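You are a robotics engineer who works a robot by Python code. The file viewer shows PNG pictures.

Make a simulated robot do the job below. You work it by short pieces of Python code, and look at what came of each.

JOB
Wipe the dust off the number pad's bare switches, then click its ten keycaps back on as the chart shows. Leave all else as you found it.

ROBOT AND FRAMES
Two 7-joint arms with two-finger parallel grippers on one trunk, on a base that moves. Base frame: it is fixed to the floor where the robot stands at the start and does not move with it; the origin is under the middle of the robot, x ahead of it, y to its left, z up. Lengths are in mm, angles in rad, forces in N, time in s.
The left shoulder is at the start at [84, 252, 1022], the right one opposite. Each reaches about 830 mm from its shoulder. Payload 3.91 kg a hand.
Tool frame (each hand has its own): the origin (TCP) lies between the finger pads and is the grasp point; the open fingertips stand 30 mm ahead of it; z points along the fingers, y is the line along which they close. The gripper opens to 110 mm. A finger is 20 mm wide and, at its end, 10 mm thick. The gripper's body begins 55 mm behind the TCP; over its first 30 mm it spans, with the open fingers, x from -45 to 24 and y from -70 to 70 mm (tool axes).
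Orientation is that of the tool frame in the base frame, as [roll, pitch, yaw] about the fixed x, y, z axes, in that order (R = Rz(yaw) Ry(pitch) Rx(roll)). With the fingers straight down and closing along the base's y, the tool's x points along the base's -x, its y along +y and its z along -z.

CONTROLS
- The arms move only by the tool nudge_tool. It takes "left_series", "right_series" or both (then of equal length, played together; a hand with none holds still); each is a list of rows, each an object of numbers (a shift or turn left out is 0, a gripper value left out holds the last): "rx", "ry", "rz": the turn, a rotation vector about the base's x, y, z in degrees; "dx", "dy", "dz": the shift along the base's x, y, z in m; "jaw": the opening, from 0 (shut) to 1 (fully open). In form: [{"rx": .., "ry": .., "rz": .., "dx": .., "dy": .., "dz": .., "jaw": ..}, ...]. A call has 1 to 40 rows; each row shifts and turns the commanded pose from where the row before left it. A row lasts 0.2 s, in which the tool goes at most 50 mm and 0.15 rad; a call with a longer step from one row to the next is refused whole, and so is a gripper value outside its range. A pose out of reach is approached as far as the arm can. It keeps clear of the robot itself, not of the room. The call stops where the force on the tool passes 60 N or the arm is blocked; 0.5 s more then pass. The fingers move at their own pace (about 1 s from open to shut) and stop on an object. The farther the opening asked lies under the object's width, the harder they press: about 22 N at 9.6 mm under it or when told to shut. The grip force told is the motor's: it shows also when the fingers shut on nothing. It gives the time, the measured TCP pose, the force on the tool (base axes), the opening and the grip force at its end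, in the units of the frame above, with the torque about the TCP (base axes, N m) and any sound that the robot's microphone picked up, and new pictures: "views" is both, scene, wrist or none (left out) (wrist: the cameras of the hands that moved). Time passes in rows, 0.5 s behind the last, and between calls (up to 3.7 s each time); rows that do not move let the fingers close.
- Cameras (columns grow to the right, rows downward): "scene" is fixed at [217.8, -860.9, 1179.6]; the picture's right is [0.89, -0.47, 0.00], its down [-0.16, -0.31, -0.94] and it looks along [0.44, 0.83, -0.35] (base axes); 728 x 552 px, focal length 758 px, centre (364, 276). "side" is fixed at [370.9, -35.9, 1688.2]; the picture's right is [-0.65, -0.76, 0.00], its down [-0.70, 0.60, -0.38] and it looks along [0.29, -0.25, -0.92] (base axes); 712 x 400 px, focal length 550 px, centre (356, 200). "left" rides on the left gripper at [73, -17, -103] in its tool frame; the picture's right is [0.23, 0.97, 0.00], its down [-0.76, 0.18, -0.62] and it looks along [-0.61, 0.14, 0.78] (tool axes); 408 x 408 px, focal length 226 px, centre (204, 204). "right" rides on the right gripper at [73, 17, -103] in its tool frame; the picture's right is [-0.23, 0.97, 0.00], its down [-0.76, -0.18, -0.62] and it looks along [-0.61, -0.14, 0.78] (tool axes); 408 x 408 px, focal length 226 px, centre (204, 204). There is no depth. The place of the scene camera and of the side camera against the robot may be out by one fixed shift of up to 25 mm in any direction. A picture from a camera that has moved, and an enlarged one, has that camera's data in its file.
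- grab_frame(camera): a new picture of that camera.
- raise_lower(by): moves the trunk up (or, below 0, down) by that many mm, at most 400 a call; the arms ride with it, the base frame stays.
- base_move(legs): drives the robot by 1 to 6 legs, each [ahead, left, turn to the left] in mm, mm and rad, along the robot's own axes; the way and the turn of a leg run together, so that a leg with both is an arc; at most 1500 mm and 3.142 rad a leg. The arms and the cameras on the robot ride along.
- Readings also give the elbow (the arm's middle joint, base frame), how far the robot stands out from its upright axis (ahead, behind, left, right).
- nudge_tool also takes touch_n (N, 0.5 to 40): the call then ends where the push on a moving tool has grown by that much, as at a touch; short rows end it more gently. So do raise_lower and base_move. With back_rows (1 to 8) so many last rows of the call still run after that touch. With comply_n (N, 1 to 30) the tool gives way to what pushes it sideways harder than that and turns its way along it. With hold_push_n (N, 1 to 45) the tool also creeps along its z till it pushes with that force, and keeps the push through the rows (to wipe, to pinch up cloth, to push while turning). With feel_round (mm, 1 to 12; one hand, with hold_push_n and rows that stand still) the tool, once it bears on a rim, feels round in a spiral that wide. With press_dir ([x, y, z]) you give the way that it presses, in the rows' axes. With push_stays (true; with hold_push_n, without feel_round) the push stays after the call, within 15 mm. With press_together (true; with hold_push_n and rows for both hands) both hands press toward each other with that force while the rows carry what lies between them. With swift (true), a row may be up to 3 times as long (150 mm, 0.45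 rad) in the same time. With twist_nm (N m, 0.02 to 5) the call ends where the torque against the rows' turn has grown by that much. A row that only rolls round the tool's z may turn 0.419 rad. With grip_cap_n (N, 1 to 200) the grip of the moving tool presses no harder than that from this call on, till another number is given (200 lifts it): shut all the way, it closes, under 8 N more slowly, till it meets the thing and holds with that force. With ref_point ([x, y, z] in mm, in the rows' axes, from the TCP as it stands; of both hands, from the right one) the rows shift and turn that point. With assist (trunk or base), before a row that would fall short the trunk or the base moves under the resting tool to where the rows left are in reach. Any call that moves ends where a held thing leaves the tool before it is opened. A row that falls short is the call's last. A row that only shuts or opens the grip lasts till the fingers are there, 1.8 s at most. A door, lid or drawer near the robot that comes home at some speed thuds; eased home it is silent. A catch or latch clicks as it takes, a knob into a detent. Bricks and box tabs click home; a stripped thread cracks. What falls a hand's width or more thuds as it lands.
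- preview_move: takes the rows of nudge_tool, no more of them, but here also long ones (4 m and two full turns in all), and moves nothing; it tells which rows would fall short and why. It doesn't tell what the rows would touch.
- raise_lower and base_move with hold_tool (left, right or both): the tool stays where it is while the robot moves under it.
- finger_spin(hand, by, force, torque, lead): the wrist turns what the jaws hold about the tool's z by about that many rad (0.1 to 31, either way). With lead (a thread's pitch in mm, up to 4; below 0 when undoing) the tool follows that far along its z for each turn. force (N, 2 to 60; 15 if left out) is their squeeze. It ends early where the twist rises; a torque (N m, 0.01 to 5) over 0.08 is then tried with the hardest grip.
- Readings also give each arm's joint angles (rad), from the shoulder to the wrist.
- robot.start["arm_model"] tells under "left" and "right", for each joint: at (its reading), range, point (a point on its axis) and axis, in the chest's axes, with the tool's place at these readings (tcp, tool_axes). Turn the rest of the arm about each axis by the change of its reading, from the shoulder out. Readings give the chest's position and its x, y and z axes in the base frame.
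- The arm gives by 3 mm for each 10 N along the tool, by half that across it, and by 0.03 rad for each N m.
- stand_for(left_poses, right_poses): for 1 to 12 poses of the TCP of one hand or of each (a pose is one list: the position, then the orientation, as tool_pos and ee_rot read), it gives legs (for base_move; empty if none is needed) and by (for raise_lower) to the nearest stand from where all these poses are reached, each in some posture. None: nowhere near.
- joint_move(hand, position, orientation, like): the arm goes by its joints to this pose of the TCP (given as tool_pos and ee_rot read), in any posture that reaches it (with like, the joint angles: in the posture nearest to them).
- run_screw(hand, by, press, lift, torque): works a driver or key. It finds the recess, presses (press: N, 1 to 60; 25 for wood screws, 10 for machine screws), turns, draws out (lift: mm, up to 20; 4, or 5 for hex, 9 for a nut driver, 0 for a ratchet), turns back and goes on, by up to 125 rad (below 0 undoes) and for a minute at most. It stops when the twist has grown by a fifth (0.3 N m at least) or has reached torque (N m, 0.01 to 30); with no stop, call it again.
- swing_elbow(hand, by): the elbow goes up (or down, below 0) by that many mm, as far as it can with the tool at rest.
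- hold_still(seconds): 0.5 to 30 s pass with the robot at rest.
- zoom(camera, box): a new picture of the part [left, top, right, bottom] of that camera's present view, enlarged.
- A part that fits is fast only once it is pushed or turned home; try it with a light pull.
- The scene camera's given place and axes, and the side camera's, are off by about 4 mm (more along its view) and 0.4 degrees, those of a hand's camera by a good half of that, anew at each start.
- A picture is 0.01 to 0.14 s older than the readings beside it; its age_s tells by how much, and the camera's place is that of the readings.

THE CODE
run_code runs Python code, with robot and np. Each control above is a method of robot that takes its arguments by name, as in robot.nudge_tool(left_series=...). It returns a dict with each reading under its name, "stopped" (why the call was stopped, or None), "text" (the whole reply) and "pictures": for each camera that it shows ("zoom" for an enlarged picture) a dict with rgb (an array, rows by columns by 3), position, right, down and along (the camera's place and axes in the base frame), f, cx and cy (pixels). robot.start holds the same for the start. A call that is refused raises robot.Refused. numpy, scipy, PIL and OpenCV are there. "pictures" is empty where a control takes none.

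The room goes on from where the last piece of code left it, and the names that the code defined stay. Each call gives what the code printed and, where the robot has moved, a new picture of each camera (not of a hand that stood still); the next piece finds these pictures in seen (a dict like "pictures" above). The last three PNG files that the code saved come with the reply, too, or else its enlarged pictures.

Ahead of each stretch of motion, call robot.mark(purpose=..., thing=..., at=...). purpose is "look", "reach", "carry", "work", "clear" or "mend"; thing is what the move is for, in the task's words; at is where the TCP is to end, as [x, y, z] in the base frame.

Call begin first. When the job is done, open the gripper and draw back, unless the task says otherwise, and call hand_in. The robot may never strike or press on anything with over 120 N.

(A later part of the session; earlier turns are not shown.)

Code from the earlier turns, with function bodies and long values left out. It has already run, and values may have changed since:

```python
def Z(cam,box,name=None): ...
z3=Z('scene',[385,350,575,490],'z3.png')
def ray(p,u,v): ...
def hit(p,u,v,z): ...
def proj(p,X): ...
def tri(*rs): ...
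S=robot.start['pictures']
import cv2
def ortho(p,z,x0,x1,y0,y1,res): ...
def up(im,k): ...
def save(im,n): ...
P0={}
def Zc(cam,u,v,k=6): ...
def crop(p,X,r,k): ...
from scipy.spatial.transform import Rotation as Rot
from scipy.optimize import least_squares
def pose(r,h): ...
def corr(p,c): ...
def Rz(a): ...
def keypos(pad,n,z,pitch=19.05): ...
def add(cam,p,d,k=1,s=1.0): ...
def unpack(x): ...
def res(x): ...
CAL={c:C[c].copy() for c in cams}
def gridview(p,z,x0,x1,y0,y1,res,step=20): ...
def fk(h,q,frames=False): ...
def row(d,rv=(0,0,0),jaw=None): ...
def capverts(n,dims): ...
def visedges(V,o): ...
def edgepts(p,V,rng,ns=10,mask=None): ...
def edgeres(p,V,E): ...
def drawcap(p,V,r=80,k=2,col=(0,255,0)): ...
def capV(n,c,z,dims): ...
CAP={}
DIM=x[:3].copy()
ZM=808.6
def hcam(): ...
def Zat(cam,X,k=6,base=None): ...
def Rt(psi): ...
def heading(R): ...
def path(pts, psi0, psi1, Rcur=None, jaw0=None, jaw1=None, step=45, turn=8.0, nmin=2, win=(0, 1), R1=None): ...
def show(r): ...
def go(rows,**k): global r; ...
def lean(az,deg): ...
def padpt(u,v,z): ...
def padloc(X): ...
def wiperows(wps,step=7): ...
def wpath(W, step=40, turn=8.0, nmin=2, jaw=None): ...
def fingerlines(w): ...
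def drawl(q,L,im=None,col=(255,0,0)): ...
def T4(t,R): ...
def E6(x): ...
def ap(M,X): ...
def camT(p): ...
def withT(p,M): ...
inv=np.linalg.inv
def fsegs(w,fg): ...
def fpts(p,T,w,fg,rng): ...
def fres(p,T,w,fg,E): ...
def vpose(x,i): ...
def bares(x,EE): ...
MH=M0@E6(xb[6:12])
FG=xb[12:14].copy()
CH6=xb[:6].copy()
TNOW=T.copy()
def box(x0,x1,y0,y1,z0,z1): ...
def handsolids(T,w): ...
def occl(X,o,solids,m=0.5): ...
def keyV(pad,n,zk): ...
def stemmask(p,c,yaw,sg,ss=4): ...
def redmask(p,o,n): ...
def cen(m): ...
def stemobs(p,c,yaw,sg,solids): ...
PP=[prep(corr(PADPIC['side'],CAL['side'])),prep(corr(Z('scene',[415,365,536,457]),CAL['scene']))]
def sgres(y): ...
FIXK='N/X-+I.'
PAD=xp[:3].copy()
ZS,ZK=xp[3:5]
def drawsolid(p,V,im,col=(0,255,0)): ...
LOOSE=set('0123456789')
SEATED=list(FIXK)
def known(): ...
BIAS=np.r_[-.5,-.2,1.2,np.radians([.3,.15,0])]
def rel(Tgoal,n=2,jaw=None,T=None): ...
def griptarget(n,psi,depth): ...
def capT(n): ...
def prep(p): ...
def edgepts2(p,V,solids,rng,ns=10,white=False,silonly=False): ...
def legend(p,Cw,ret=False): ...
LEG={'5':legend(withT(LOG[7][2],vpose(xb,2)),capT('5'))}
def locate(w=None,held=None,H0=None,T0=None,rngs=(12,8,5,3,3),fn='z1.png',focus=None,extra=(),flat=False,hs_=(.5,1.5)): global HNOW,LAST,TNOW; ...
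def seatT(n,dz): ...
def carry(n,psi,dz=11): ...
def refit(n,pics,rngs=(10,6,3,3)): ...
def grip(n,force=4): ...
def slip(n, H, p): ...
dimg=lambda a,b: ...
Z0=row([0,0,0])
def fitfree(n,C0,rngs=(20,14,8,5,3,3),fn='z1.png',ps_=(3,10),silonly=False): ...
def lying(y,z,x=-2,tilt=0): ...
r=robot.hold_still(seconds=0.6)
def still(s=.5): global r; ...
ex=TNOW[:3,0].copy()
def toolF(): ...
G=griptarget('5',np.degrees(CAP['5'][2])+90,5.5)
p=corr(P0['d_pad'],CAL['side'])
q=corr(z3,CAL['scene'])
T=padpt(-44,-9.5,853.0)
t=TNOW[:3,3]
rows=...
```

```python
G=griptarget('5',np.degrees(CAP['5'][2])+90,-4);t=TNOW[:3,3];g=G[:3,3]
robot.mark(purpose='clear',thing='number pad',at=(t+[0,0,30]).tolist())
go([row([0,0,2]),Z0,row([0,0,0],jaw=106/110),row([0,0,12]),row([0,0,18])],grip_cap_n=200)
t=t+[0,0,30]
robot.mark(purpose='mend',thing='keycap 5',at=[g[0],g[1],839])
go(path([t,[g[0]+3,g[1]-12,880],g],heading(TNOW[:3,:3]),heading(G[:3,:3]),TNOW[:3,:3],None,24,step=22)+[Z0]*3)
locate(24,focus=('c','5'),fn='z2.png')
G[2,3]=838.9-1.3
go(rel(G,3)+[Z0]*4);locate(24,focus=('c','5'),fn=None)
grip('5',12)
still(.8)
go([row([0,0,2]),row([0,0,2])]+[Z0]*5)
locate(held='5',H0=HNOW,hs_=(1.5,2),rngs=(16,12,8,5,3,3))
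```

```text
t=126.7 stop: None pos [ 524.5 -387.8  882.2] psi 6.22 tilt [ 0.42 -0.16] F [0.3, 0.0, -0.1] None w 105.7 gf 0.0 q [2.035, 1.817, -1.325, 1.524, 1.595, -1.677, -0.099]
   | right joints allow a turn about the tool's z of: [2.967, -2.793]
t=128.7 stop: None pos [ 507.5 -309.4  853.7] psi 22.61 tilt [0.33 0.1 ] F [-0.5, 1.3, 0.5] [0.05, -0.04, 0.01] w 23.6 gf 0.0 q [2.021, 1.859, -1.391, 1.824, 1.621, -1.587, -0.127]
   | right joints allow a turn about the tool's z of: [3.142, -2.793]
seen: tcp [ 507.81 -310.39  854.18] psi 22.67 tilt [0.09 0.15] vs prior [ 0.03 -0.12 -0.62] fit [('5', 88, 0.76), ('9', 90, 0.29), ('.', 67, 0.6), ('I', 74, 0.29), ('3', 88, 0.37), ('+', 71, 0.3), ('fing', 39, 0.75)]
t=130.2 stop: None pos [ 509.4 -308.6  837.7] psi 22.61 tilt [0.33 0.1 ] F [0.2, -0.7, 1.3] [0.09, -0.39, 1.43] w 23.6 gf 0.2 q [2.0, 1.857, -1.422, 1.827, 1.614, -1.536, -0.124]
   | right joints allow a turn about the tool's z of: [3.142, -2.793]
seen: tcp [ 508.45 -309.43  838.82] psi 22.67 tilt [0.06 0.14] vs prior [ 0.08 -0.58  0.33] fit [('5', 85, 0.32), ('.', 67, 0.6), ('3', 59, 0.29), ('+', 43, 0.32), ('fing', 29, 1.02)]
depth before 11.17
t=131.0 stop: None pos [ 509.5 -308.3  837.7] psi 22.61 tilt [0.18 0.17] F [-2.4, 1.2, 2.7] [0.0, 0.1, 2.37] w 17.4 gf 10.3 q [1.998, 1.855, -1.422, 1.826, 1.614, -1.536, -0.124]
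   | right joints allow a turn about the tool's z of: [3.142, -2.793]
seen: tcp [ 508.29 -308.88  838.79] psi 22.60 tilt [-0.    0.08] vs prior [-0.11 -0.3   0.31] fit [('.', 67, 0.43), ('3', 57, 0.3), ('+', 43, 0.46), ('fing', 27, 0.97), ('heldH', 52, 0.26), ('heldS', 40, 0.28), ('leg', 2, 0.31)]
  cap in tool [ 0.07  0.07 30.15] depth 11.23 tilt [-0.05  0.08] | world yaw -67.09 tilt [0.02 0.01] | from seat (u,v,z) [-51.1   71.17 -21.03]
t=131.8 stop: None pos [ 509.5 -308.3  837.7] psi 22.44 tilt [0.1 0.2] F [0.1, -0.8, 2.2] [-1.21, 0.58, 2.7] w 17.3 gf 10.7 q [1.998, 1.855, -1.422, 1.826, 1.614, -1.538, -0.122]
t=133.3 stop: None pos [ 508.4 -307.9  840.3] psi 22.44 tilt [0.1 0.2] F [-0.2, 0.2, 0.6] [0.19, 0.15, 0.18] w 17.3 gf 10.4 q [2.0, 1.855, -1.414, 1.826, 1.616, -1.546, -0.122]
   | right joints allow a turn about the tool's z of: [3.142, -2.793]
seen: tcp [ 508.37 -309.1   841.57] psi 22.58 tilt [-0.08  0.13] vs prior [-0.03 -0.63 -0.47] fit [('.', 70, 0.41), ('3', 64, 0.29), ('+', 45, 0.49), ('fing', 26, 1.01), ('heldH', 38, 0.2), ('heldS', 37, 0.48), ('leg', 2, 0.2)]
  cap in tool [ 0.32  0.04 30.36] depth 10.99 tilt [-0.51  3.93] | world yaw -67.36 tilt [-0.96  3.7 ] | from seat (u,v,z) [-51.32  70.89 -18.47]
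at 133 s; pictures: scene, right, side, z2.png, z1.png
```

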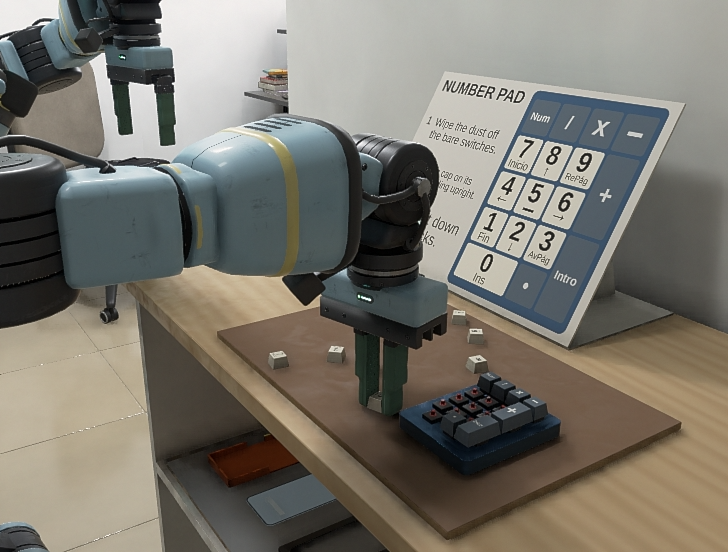

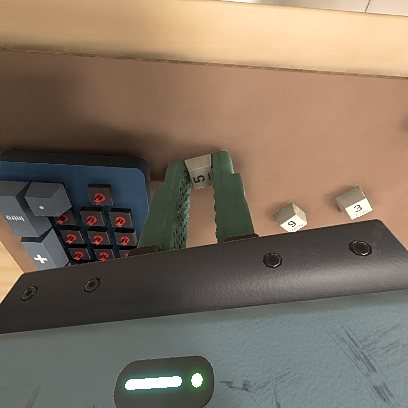

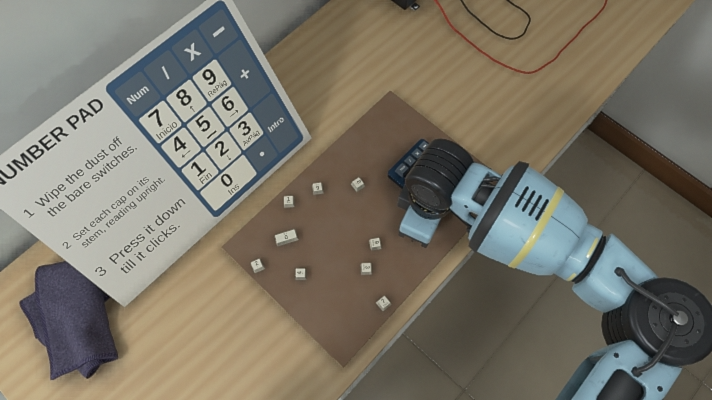

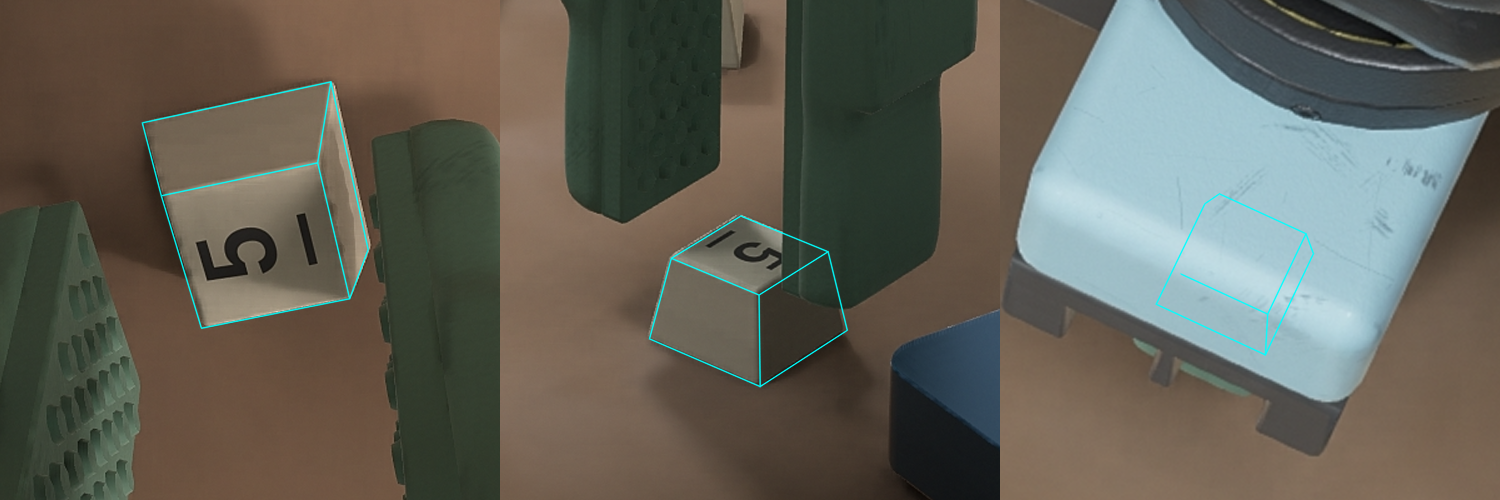

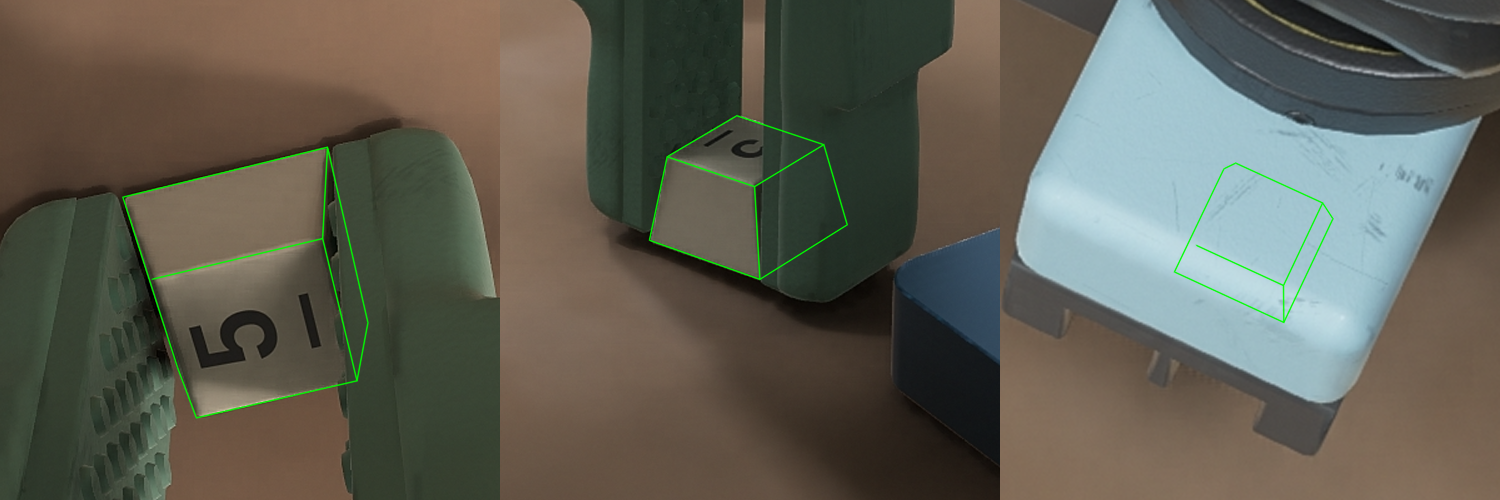

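```python
still(1.5);Hb=HNOW.copy()
locate(held='5',H0=HNOW,hs_=(1,3),fn=None)
def carry(n,psi,dz,zt=888):
    G=seatT(n,dz)@inv(HNOW);ps1=heading(G[:3,:3]);ps1+=360*np.round((psi-ps1)/360);assert abs(ps1-psi)<5
    t=TNOW[:3,3];g=G[:3,3];d=g-t;d[2]=0;L=np.linalg.norm(d);u=d/L
    pts_=[t,np.r_[(t+u*1)[:2],865],np.r_[(t+u*min(25,.22*L))[:2],zt-3],np.r_[(g-u*min(20,.2*L))[:2],zt],g]
    rows=path(pts_,heading(TNOW[:3,:3]),ps1,TNOW[:3,:3],step=36,turn=8.3,win=(.06,1),R1=G[:3,:3])
    pv=robot.preview_move(right_series=rows)['text'];print(len(rows),pv);assert pv.startswith('every')
    robot.mark(purpose='carry',thing='keycap '+n,at=g.tolist());go(rows+[Z0]*4)
    locate(held=n,H0=HNOW,hs_=(.7,3))
if np.linalg.norm(ap(HNOW,[0,0,11])-ap(Hb,[0,0,11]))<.5: carry('5',96,15)
```

```text
t=134.8 stop: None pos [ 508.4 -307.9  840.3] psi 22.44 tilt [0.1 0.2] F [0.0, 1.3, 0.4] [0.09, -0.08, -0.01] w 17.3 gf 11.1 q [2.0, 1.855, -1.414, 1.826, 1.616, -1.546, -0.122]
seen: tcp [ 508.38 -309.06  841.54] psi 22.58 tilt [-0.08  0.13] vs prior [-0.06 -0.6  -0.5 ] fit [('.', 66, 0.41), ('3', 64, 0.29), ('+', 45, 0.48), ('fing', 25, 0.77), ('heldH', 52, 0.48), ('heldS', 39, 0.25), ('leg', 2, 0.28)]
  cap in tool [ 0.31  0.22 30.45] depth 10.92 tilt [-0.72  2.7 ] | world yaw -65.73 tilt [-0.29  2.65] | from seat (u,v,z) [-51.34  71.09 -18.58]
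12 every row is in reach
t=138.1 stop: None pos [ 567.8 -374.   873.9] psi 94.34 tilt [-2.72  0.6 ] F [0.0, -0.6, -0.8] [-0.06, 0.09, -0.01] w 17.3 gf 10.5 q [2.007, 1.646, -1.288, 1.356, 1.569, -1.733, -1.639]
   | right joints allow a turn about the tool's z of: [4.538, -1.222]
seen: tcp [ 567.98 -374.07  875.48] psi 94.36 tilt [-2.78  0.8 ] vs prior [-0.08  0.61  0.15] fit [('/', 49, 0.26), ('+', 84, 0.19), ('X', 70, 0.3), ('.', 77, 0.47), ('I', 76, 0.42), ('-', 70, 0.55), ('fing', 17, 1.54), ('heldH', 37, 0.48), ('heldS', 36, 0.69), ('leg', 2, 0.11)]
  cap in tool [-0.1  -0.17 31.22] depth 10.14 tilt [-1.06  4.13] | world yaw 4.43 tilt [-1.42 -0.06] | from seat (u,v,z) [ 0.23  0.7  14.63]
at 138 s; pictures: scene, right, side, z1.png
```

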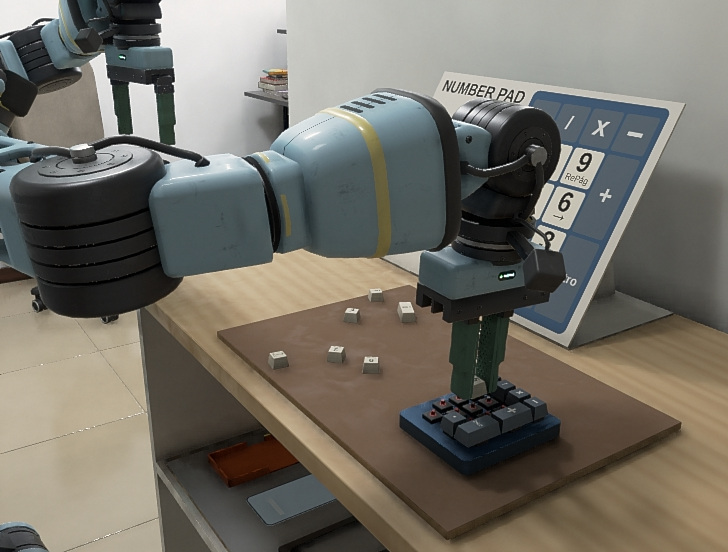

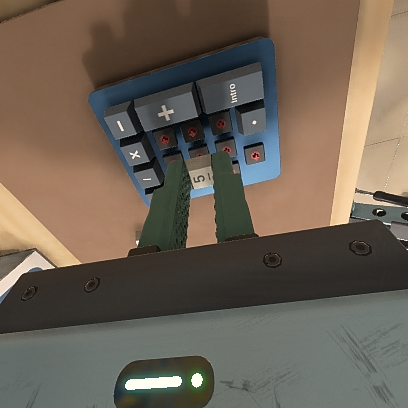

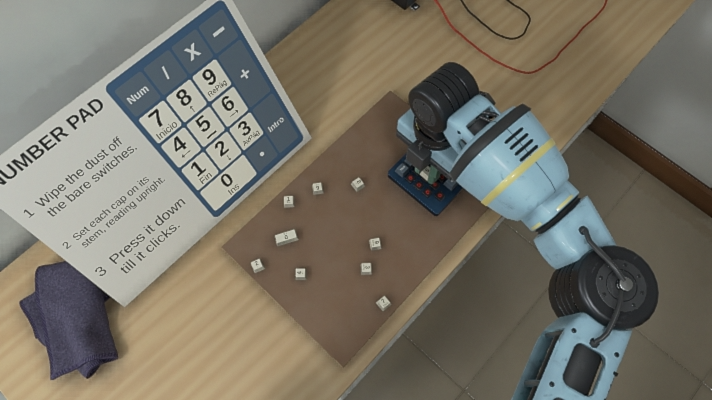

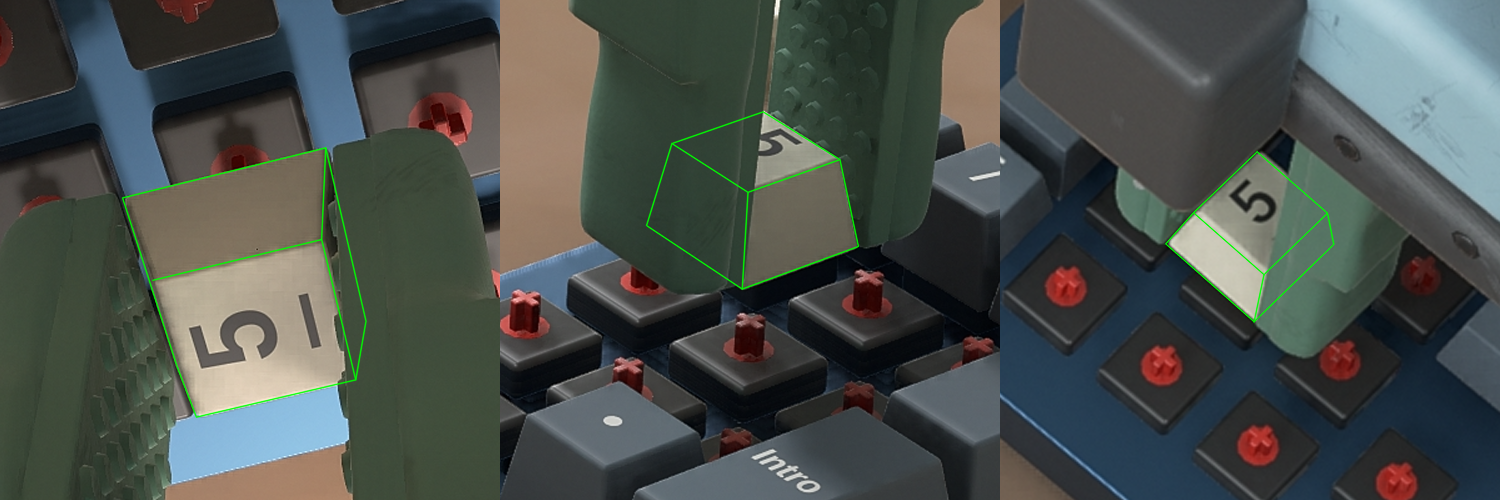

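```python
def padshift(update=False):
    global PAD
    p=prep(corr(Z('scene',[428,365,549,457]),CAL['scene']));hs=handsolids(TNOW,r['right_gripper_width'])+[ap(TNOW,box(-20,20,-20,20,15,44))];x=PAD.copy()
    def fit(p,x,hs):
        for rng in(6,3,2):
            K={n:keyV(x,n,ZK) for n in SEATED};EK=[(n,edgepts2(p,K[n],hs+[v for k,v in K.items() if k!=n],rng)) for n in FIXK]
            x=least_squares(lambda x:np.concatenate([edgeres(p,keyV(x,n,ZK),E) for n,E in EK]),x,loss='cauchy',x_scale=[1,1,.03]).x
        return x
    d=fit(p,x,hs)-fit(prep(PP[1]),PAD0.copy(),hs);print('pad shift since start',d*[1,1,57.3])
    if update: PAD=PAD0+d
PAD0=PAD.copy();padshift(True)
import inspect
def sq(H):
    # square the cap's yaw to the jaws
    a=np.arctan2(H[1,0],H[0,0]);e=a-np.round(a/(np.pi/2))*np.pi/2;H=H.copy();H[:3,:3]=Rz(-e)@H[:3,:3];return H
def locate(w=None,held=None,H0=None,T0=None,rngs=(12,8,5,3,3),fn='z1.png',focus=None,flat=False,hs_=(1,3),ys=.25):
    """true tool pose by sight; with held, also the cap's pose in the tool frame"""
    global TNOW,HNOW,LAST
    w=r['right_gripper_width'] if w is None else w
    raw=robot.grab_frame(camera='right')['pictures']['right']
    Tr=T4(*pose(r,'right'));Tc=camT(raw)@E6(CH6)@inv(MH)
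    Tp=T4((Tr[:3,3]+Tc[:3,3])/2+BIAS[:3],Rot.from_rotvec(BIAS[3:]).as_matrix()@Rot.from_matrix([Tr[:3,:3],Tc[:3,:3]]).mean().as_matrix())
    T=Tp if T0 is None else T0;K=known();full=withT(raw,T@MH);hs=handsolids(T,w)
    if held: hs=hs+[ap(T@H0,capverts(held,DIM))]
    cand=[]
    for k,V in K.items():
        uv=proj(full,V)
        if ((V-full['position'])@full['along']).min()>20 and uv.min()>2 and uv.max()<406 and occl(V[4:],full['position'],hs).sum()<=2: cand.append((np.linalg.norm(V.mean(0)-T[:3,3]),k))
    cand=[k for d,k in sorted(cand)[:7] if d<130]
    hp=[(k,prep(Zat('right',K[k].mean(0),6 if k[1] not in '0+I' else 4.5,full))) for k in cand]
    tip=ap(T,[0,0,30]);fp=[prep(corr(Zat(c,tip),CAL[c])) for c in('scene','side')]
    hz=prep(Zat('right',ap(T,[0,0,27]),6 if held!='0' else 4.5,full))
    x=np.zeros(12)
    def st(x): return T@E6(x[:6]),(H0@E6(x[6:]) if held else None)
    for rng in rngs:
        Ti,Hi=st(x);hs=handsolids(Ti,w);HV=[ap(Ti@Hi,capverts(held,DIM))] if held else []
        E1=[edgepts2(withT(p,Ti@MH),K[k],hs+HV+[v for j,v in K.items() if j!=k and np.linalg.norm(v[0]-K[k][0])<60],rng) for k,p in hp]
        E2=fpts(fp[0],Ti,w,FG,rng);Lg=[]
        if held:
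            E3=[edgepts2(p,HV[0],hs+list(K.values()),rng*s,14,True,True) for p,s in((withT(hz,Ti@MH),1),(fp[0],1),(fp[1],.7))]
            for i,p in((0,withT(hz,Ti@MH)),(2,fp[1])):
                if occl(ap(Ti@Hi,LEG[held][0]+np.array([[3.6,2.6,0],[3.6,-2.6,0],[-3.6,2.6,0],[-3.6,-2.6,0]])),p['position'],hs,0).any(): continue
                c,ar=legend(p,Ti@Hi)
                if .7<ar/LEG[held][1]<1.3: Lg.append((i,proj(p,ap(Ti@Hi,c))))
            if not any(i==2 for i,_ in Lg): E3[2]=[]
        def f(x,parts=False):
            Ti,Hi=st(x);o=[.6*edgeres(withT(p,Ti@MH),K[k],E) for (k,p),E in zip(hp,E1)]+[.5*fres(fp[0],Ti,w,FG,E2)];lg=np.zeros(0)
            if held:
                V=ap(Ti@Hi,capverts(held,DIM));ps_=(withT(hz,Ti@MH),fp[0],fp[1]);o+=[edgeres(p,V,E) for p,E in zip(ps_,E3)]
                if Lg: lg=np.concatenate([proj(ps_[i],ap(Ti@Hi,LEG[held][0]))-uv for i,uv in Lg])
            if parts: return o+[lg]
            o=np.concatenate(o);c=max(1.0,rng/4);o=np.sign(o)*c*np.sqrt(np.log1p((o/c)**2))
            fl=np.r_[((Ti@Hi)[2,3]-ZM)/.03,(Ti@Hi)[:2,2]/.001] if flat else []
            return np.r_[.6*o,2*lg,fl,(Ti[:3,3]-Tp[:3,3])/.8,Rot.from_matrix(Ti[:3,:3]@Tp[:3,:3].T).as_rotvec()/np.radians(.07),x[6:9]/hs_[0],x[9:11]/np.radians(hs_[1]),x[11]/np.radians(ys)]
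        x=least_squares(f,x,x_scale=np.r_[[1]*3,[.01]*3,[1]*3,[.05]*3]).x
    TNOW,Hi=st(x);o=f(x,True)
    print('seen: tcp',TNOW[:3,3],'psi %.2f'%heading(TNOW[:3,:3]),'tilt',np.degrees(TNOW[:2,2]),'vs prior',TNOW[:3,3]-Tp[:3,3],'fit',' '.join('%s:%d/%.2f'%(k,len(a),np.median(np.abs(a))) for k,a in zip([k[1] for k in cand]+['fing','heldH','heldS','heldD','leg'],o) if len(a)))
    if held:
        HNOW=Hi;Cw=TNOW@Hi
        print('  cap in tool',Hi[:3,3],'tilt',np.degrees(Hi[:2,2]),'| yaw vs pad %.2f'%np.degrees(np.arctan2(Cw[1,0],Cw[0,0])-PAD[2]),'tilt',np.degrees(Cw[:2,2]),'| from seat (u,v,z)',padloc(Cw[:3,3])-padloc(keypos(PAD,held,ZK-DIM[2])))
    LAST=dict(hz=withT(hz,TNOW@MH),fp=fp,hp=hp);tiles=[]
    if focus and focus[0]=='c':
        for k,p in hp:
            if k==focus: LEG[k[1]]=legend(withT(p,TNOW@MH),capT(k[1]))
    for p,rr in((LAST['hz'],190),(fp[0],200),(fp[1],133.4)):
        q=crop(p,ap(TNOW,[0,0,30]),rr,250/rr);im=q['rgb'].copy()
        if held: drawsolid(q,ap(TNOW@Hi,capverts(held,DIM)),im)
        if focus: drawsolid(q,K[focus],im,(0,255,255))
        tiles.append(cv2.resize(im,(500,500)))
    if fn: save(np.hstack(tiles),fn)
locate(held='5',H0=sq(HNOW),T0=TNOW)
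```

```text
pad shift since start [ 0.03 -0.05  0.09]
seen: tcp [ 568.05 -374.15  875.54] psi 94.43 tilt [-2.82  0.8 ] vs prior [-0.02  0.53  0.21] fit /:49/0.15 +:84/0.30 X:70/0.31 .:76/0.46 I:78/0.44 -:71/0.46 fing:18/0.93 heldH:37/0.73 heldS:36/0.52 leg:2/0.10
  cap in tool [-0.17 -0.18 31.33] tilt [-1.07  4.17] | yaw vs pad -1.68 tilt [-1.42 -0.06] | from seat (u,v,z) [ 0.26  0.74 14.57]
at 138 s; pictures: z1.png
```

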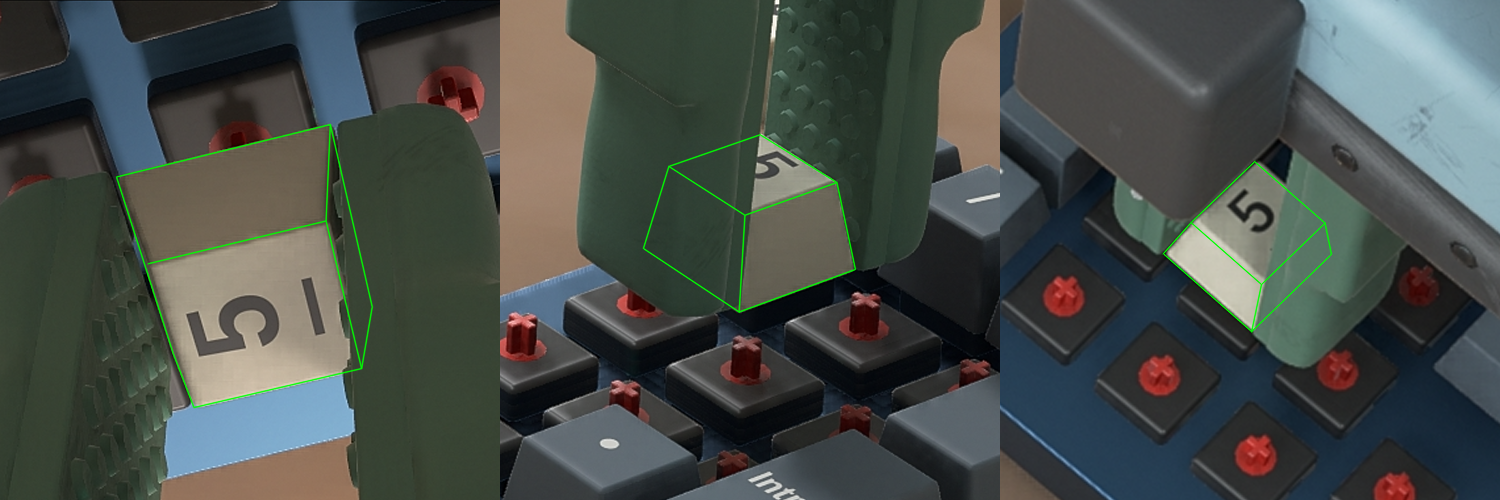

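```python
def lower(n,dz,k=2,**kw):
    G=seatT(n,dz)@inv(HNOW)
    robot.mark(purpose='carry',thing='keycap '+n,at=G[:3,3].tolist())
    go(rel(G,k)+[Z0]*4,**kw);locate(held=n,H0=sq(HNOW))
lower('5',5.2)
```

```text
t=139.4 stop: None pos [ 569.9 -374.7  865.7] psi 95.89 tilt [-3.78  0.59] F [-0.1, -0.1, 0.0] [-0.09, 0.34, -0.28] w 17.3 gf 11.2 q [1.991, 1.634, -1.299, 1.335, 1.571, -1.726, -1.672]
   | right joints allow a turn about the tool's z of: [4.538, -1.222]
seen: tcp [ 568.78 -375.53  866.61] psi 95.89 tilt [-3.88  0.73] vs prior [-0.73  0.18 -0.1 ] fit /:40/0.32 +:85/0.29 X:69/0.29 .:74/0.46 I:72/0.30 -:71/0.59 fing:15/0.75 heldH:37/0.49 heldS:35/0.51 leg:2/0.08
  cap in tool [-0.11 -0.19 31.26] tilt [-1.2   4.37] | yaw vs pad -0.21 tilt [-0.58  0.01] | from seat (u,v,z) [ 0.26 -0.75  5.74]
at 139 s; pictures: scene, right, side, z1.png
```

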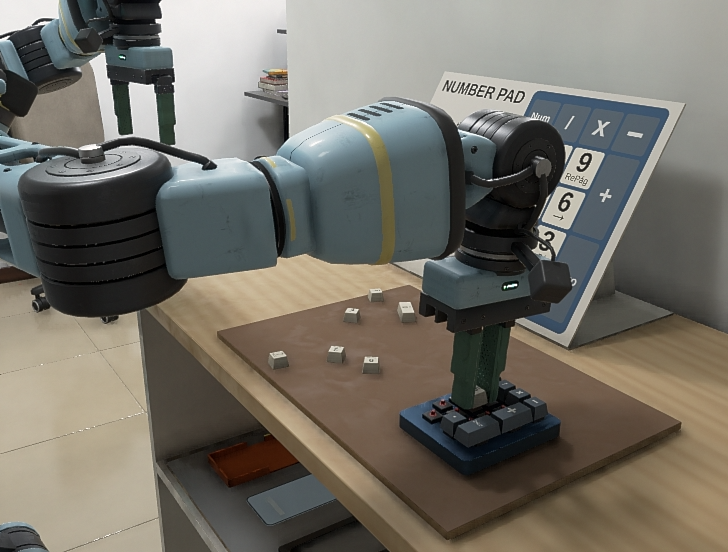

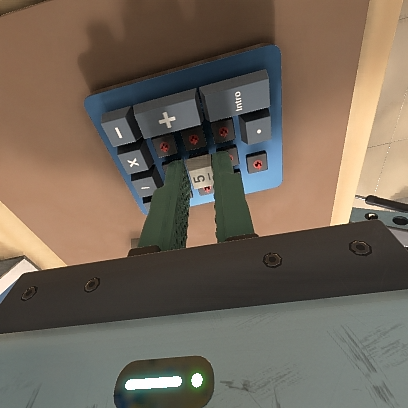

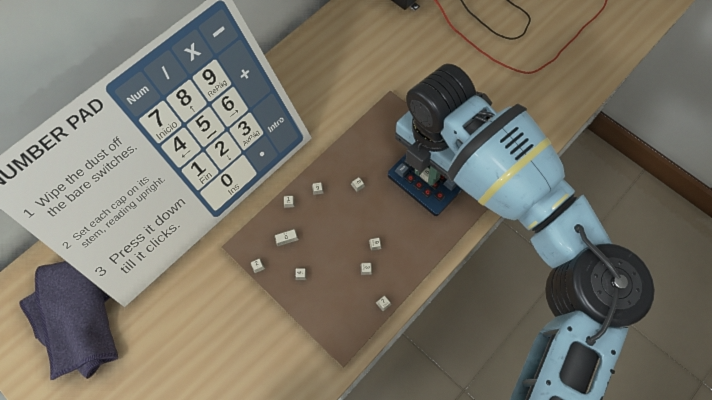

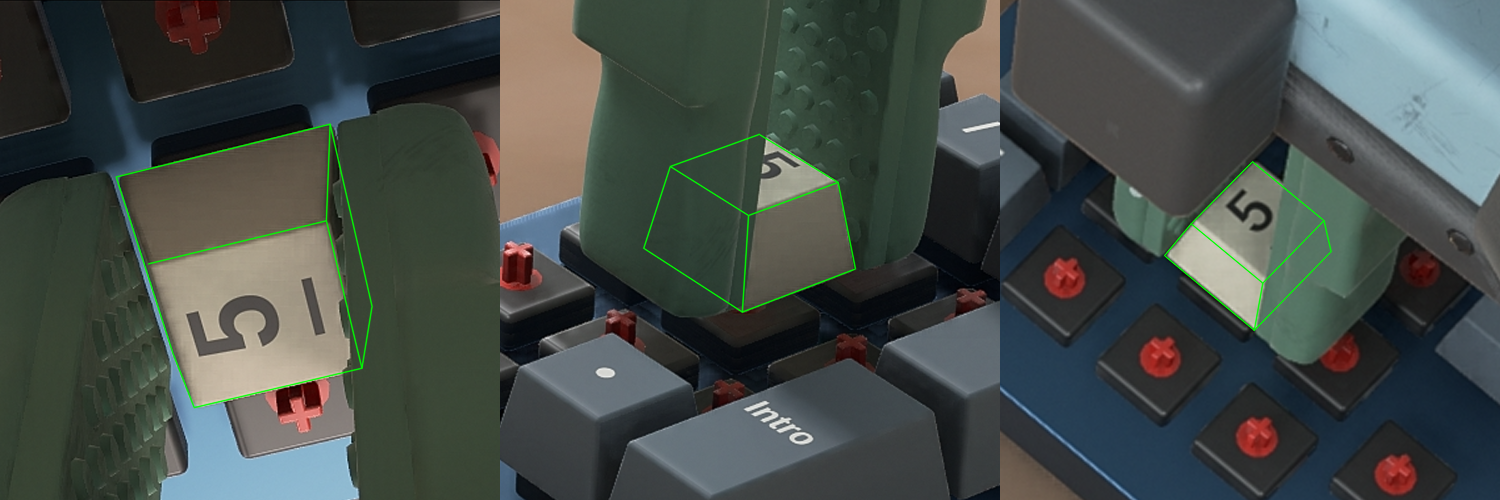

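```python
def settle(n,dz,gain=.7,touch=2.0,step=1.2):
    Cw=TNOW@HNOW;d=seatT(n,dz)[:3,3]-Cw[:3,3];k=int(np.ceil(-d[2]/step))
    robot.mark(purpose='carry',thing='keycap '+n,at=(TNOW[:3,3]+d).tolist())
    go([row([gain*d[0],gain*d[1],d[2]/k])]+[row([0,0,d[2]/k])]*(k-1)+[Z0]*3,touch_n=touch)
    locate(held=n,H0=sq(HNOW))
settle('5',0.5)
```

```text
t=140.7 stop: stopped in row 4 (right hand): the force on the tool changed by as much as was asked; the commanded pose now lies on the row's line, as far along as the tool got pos [ 569.  -374.   863.7] psi 95.89 tilt [-3.77  0.53] F [0.4, 1.2, 1.3] None w 17.3 gf 10.6 q [1.986, 1.635, -1.3, 1.34, 1.574, -1.721, -1.67]
   | right joints allow a turn about the tool's z of: [4.538, -1.222]
   | stopped in row 4 (right hand): the force on the tool changed by as much as was asked; the commanded pose now lies on the row's line, as far along as the tool got
seen: tcp [ 568.3  -375.14  865.38] psi 95.93 tilt [-3.88  0.75] vs prior [-0.18 -0.03  0.69] fit /:41/0.31 +:82/0.29 X:69/0.30 .:74/0.47 I:73/0.43 -:70/0.58 fing:14/1.07 heldH:37/0.50 heldS:35/0.52 leg:2/0.08
  cap in tool [-0.15 -0.23 31.37] tilt [-1.23  4.46] | yaw vs pad -0.16 tilt [-0.68  0.01] | from seat (u,v,z) [-0.13 -0.25  4.41]
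at 141 s; pictures: scene, side, z1.png
```

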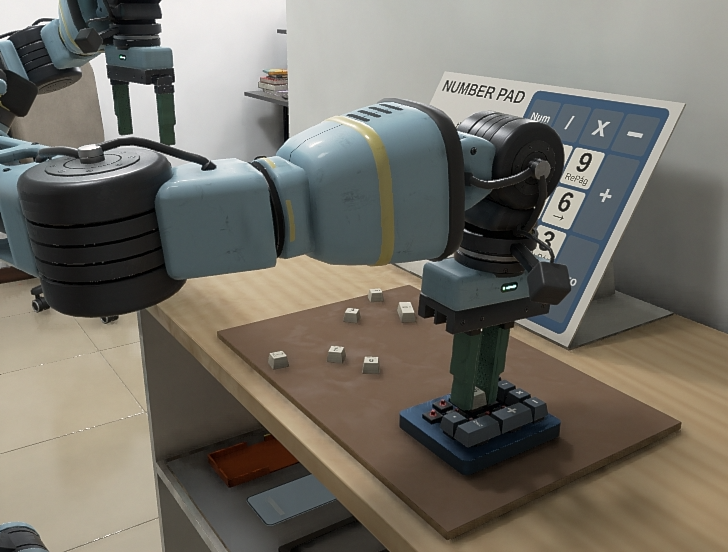

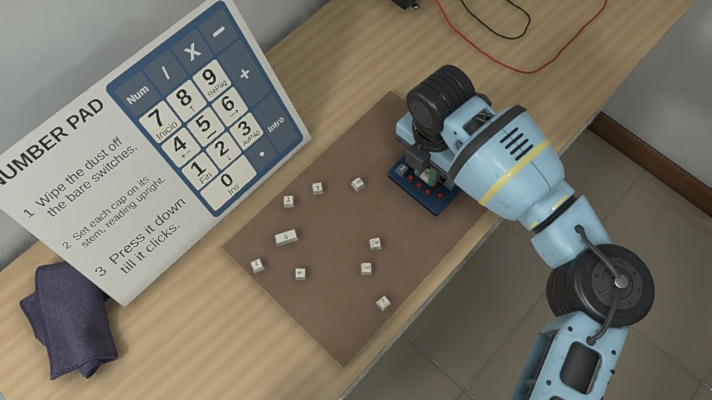

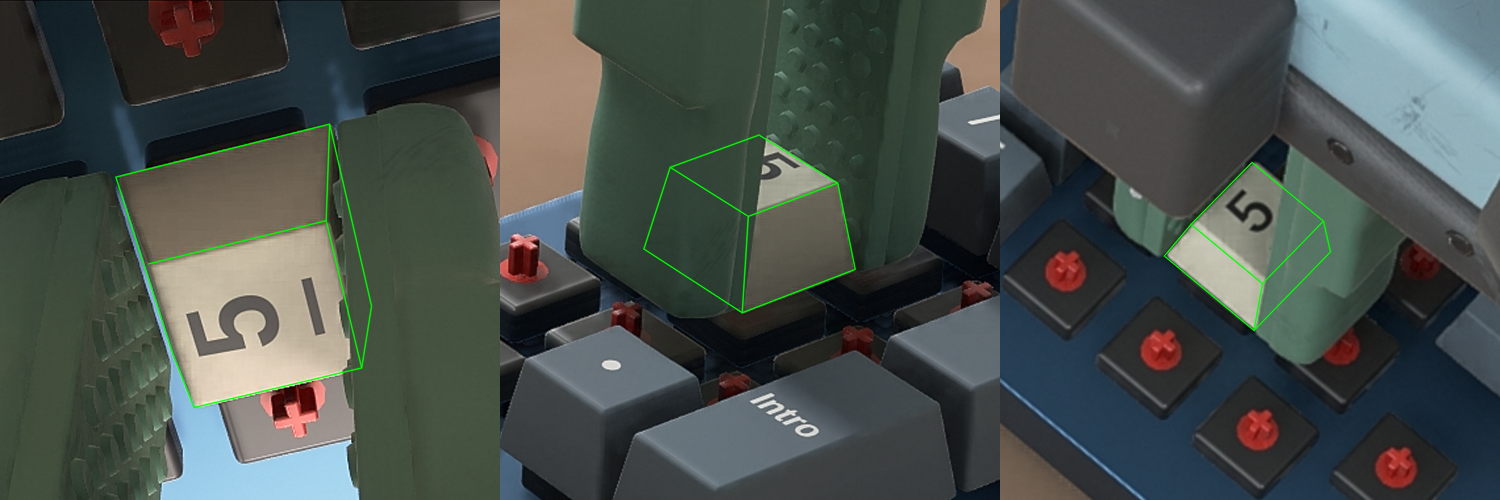

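```python
def seatfit(n,C0,fn='z1.png',rngs=(16,12,8,5,3,3)):
    pics=[LAST['hz'],LAST['fp'][0],LAST['fp'][1]];K=known();hs=handsolids(TNOW,r['right_gripper_width'])+[v for k,v in K.items() if k[1]!=n];x=np.zeros(6)
    pics[0]=withT(prep(Zat('right',ap(C0,[0,0,6]),6 if n!='0' else 4.5,withT(S['right'],TNOW@MH))),TNOW@MH)
    for rng in rngs:
        Ci=C0@E6(x);V=ap(Ci,capverts(n,DIM));E=[edgepts2(p,V,hs,rng*s,14,True,True) for p,s in zip(pics,(1,1,.6))];Lg=[]
        for i,p in enumerate(pics):
            if occl(ap(Ci,LEG[n][0]+np.array([[3.6,2.6,0],[3.6,-2.6,0],[-3.6,2.6,0],[-3.6,-2.6,0]])),p['position'],hs,0).any(): continue
            c,ar=legend(p,Ci)
            if .7<ar/LEG[n][1]<1.3: Lg.append((i,proj(p,ap(Ci,c))))
        if not any(i==2 for i,_ in Lg): E[2]=[]
        def f(x):
            Ci=C0@E6(x);o=np.concatenate([edgeres(p,ap(Ci,capverts(n,DIM)),e) for p,e in zip(pics,E)]);c=max(1,rng/4)
            return np.concatenate([.6*np.sign(o)*c*np.sqrt(np.log1p((o/c)**2)),x[:3]/[1,1,2],x[3:]/np.radians(5)]+[1.5*(proj(pics[i],ap(Ci,LEG[n][0]))-uv) for i,uv in Lg])
        s_=least_squares(f,x,x_scale=[1,1,1,.1,.1,.1]);x=s_.x
    Cw=C0@E6(x)
    print('  cap',n,'fit %.2f'%np.median(np.abs(s_.fun)),[len(e) for e in E],[i for i,_ in Lg],'yaw vs pad %.2f'%np.degrees(np.arctan2(Cw[1,0],Cw[0,0])-PAD[2]),'tilt',np.degrees(Cw[:2,2]),'from seat',padloc(Cw[:3,3])-padloc(keypos(PAD,n,ZK-DIM[2])))
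    if fn: save(np.hstack([cv2.resize(drawcap(p,ap(Cw,capverts(n,DIM)),rr,250/rr),(500,500)) for p,rr in zip(pics,(170,170,120))]),fn)
    return Cw
robot.mark(purpose='clear',thing='keycap 5',at=TNOW[:3,3].tolist())
go([row([0,0,0],jaw=21.5/110),Z0,Z0])
locate(21.5,fn=None);CW=seatfit('5',seatT('5',2.5))
```

```text
t=141.7 stop: None pos [ 568.9 -374.   863.8] psi 95.89 tilt [-3.77  0.53] F [0.2, -0.1, 0.6] [-0.51, 0.03, 0.31] w 21.2 gf 0.0 q [1.986, 1.637, -1.3, 1.34, 1.574, -1.721, -1.67]
   | right joints allow a turn about the tool's z of: [4.538, -1.222]
seen: tcp [ 568.26 -375.13  865.52] psi 95.92 tilt [-3.87  0.75] vs prior [-0.17 -0.02  0.74] fit /:37/0.30 +:84/0.31 X:69/0.30 .:72/0.45 I:76/0.45 -:70/0.59 fing:28/0.50
  cap 5 fit 0.28 [75, 45, 0] [0] yaw vs pad -0.71 tilt [0.04 0.43] from seat [0.06 0.05 1.16]
at 142 s; pictures: scene, right, side, z1.png
```

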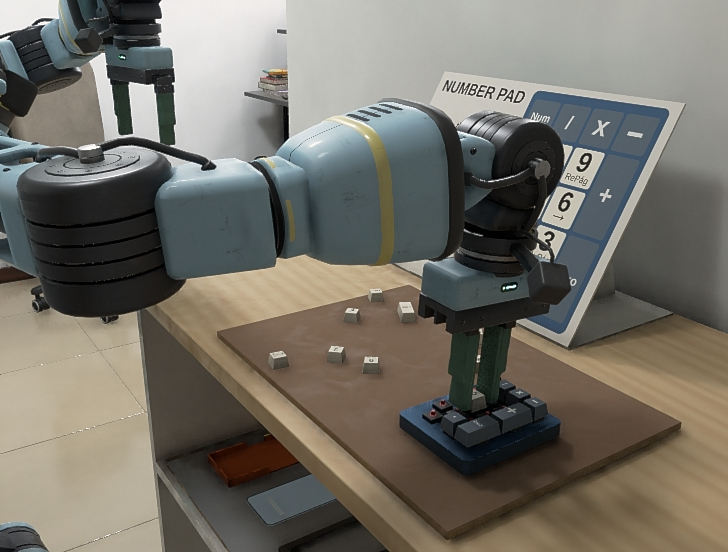

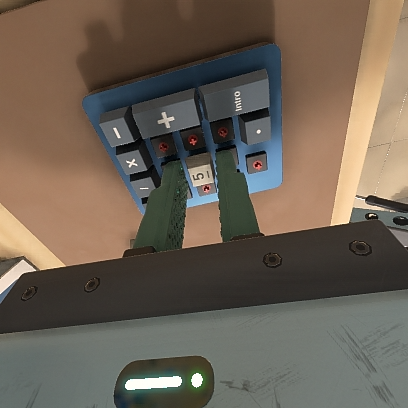

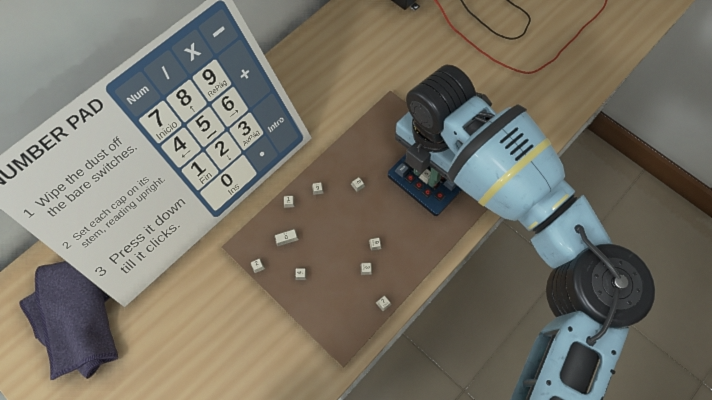

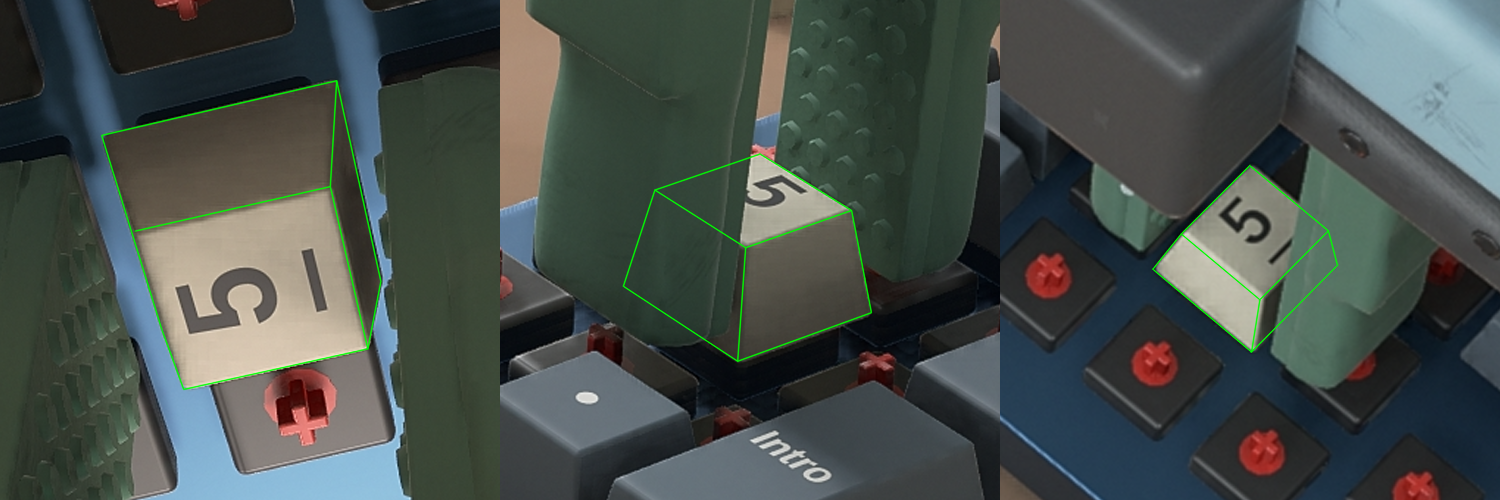

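```python
def over(n,psi):
    G=T4(keypos(PAD,n,877.0),Rt(psi));d=G[:3,3]-TNOW[:3,3];rv=np.degrees(Rot.from_matrix(G[:3,:3]@TNOW[:3,:3].T).as_rotvec())
    robot.mark(purpose='work',thing='keycap '+n,at=keypos(PAD,n,871.7).tolist())
    go([row(d*.55,rv*.55),row(d*.45,rv*.45),Z0,row([0,0,0],jaw=0)],grip_cap_n=200)
def press(n,force=12,depth=14):
    go([row([0,0,-2])]*int(depth/2),touch_n=force)
over('5',96);locate(fn=None);print(padloc(TNOW[:3,3]))
press('5',12);locate(fn=None);print(padloc(TNOW[:3,3]));CW=seatfit('5',seatT('5',0.5))
```

```text
t=143.0 stop: None pos [ 567.4 -372.9  875.5] psi 95.95 tilt [ 0.08 -0.51] F [0.2, 0.2, 0.4] [-0.29, -0.01, 0.15] w 0.0 gf 16.8 q [1.995, 1.679, -1.283, 1.412, 1.564, -1.684, -1.642]
   | right joints allow a turn about the tool's z of: [4.538, -1.222]
seen: tcp [ 566.61 -373.68  876.49] psi 95.90 tilt [-0.11 -0.36] vs prior [-0.54  0.06 -0.53] fit /:67/0.15 +:81/0.16 N:36/0.46 X:71/0.30 .:77/0.58 I:69/0.44 -:70/0.46 fing:10/0.50
[  0.18   0.6  876.49]
t=144.9 stop: stopped in row 7 (right hand): the force on the tool changed by as much as was asked; the commanded pose now lies on the row's line, as far along as the tool got pos [ 568.  -373.7  871.6] psi 96.06 tilt [ 0.33 -0.6 ] F [1.0, -0.7, 3.2] None w 0.0 gf 16.0 q [1.983, 1.686, -1.286, 1.417, 1.569, -1.66, -1.641]
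   | right joints allow a turn about the tool's z of: [4.538, -1.222]
   | heard: snap
   | stopped in row 7 (right hand): the force on the tool changed by as much as was asked; the commanded pose now lies on the row's line, as far along as the tool got
seen: tcp [ 566.99 -373.94  872.35] psi 95.91 tilt [ 0.17 -0.38] vs prior [-0.85  0.21  0.23] fit /:67/0.30 +:82/0.30 X:71/0.30 N:33/0.45 .:76/0.60 I:68/0.30 -:72/0.45 fing:9/0.62
[  0.53   0.3  872.35]
  cap 5 fit 0.03 [26, 53, 0] [] yaw vs pad -0.28 tilt [-0.    0.11] from seat [ 0.13 -0.03 -0.14]
at 145 s; pictures: scene, right, side, z1.png
```

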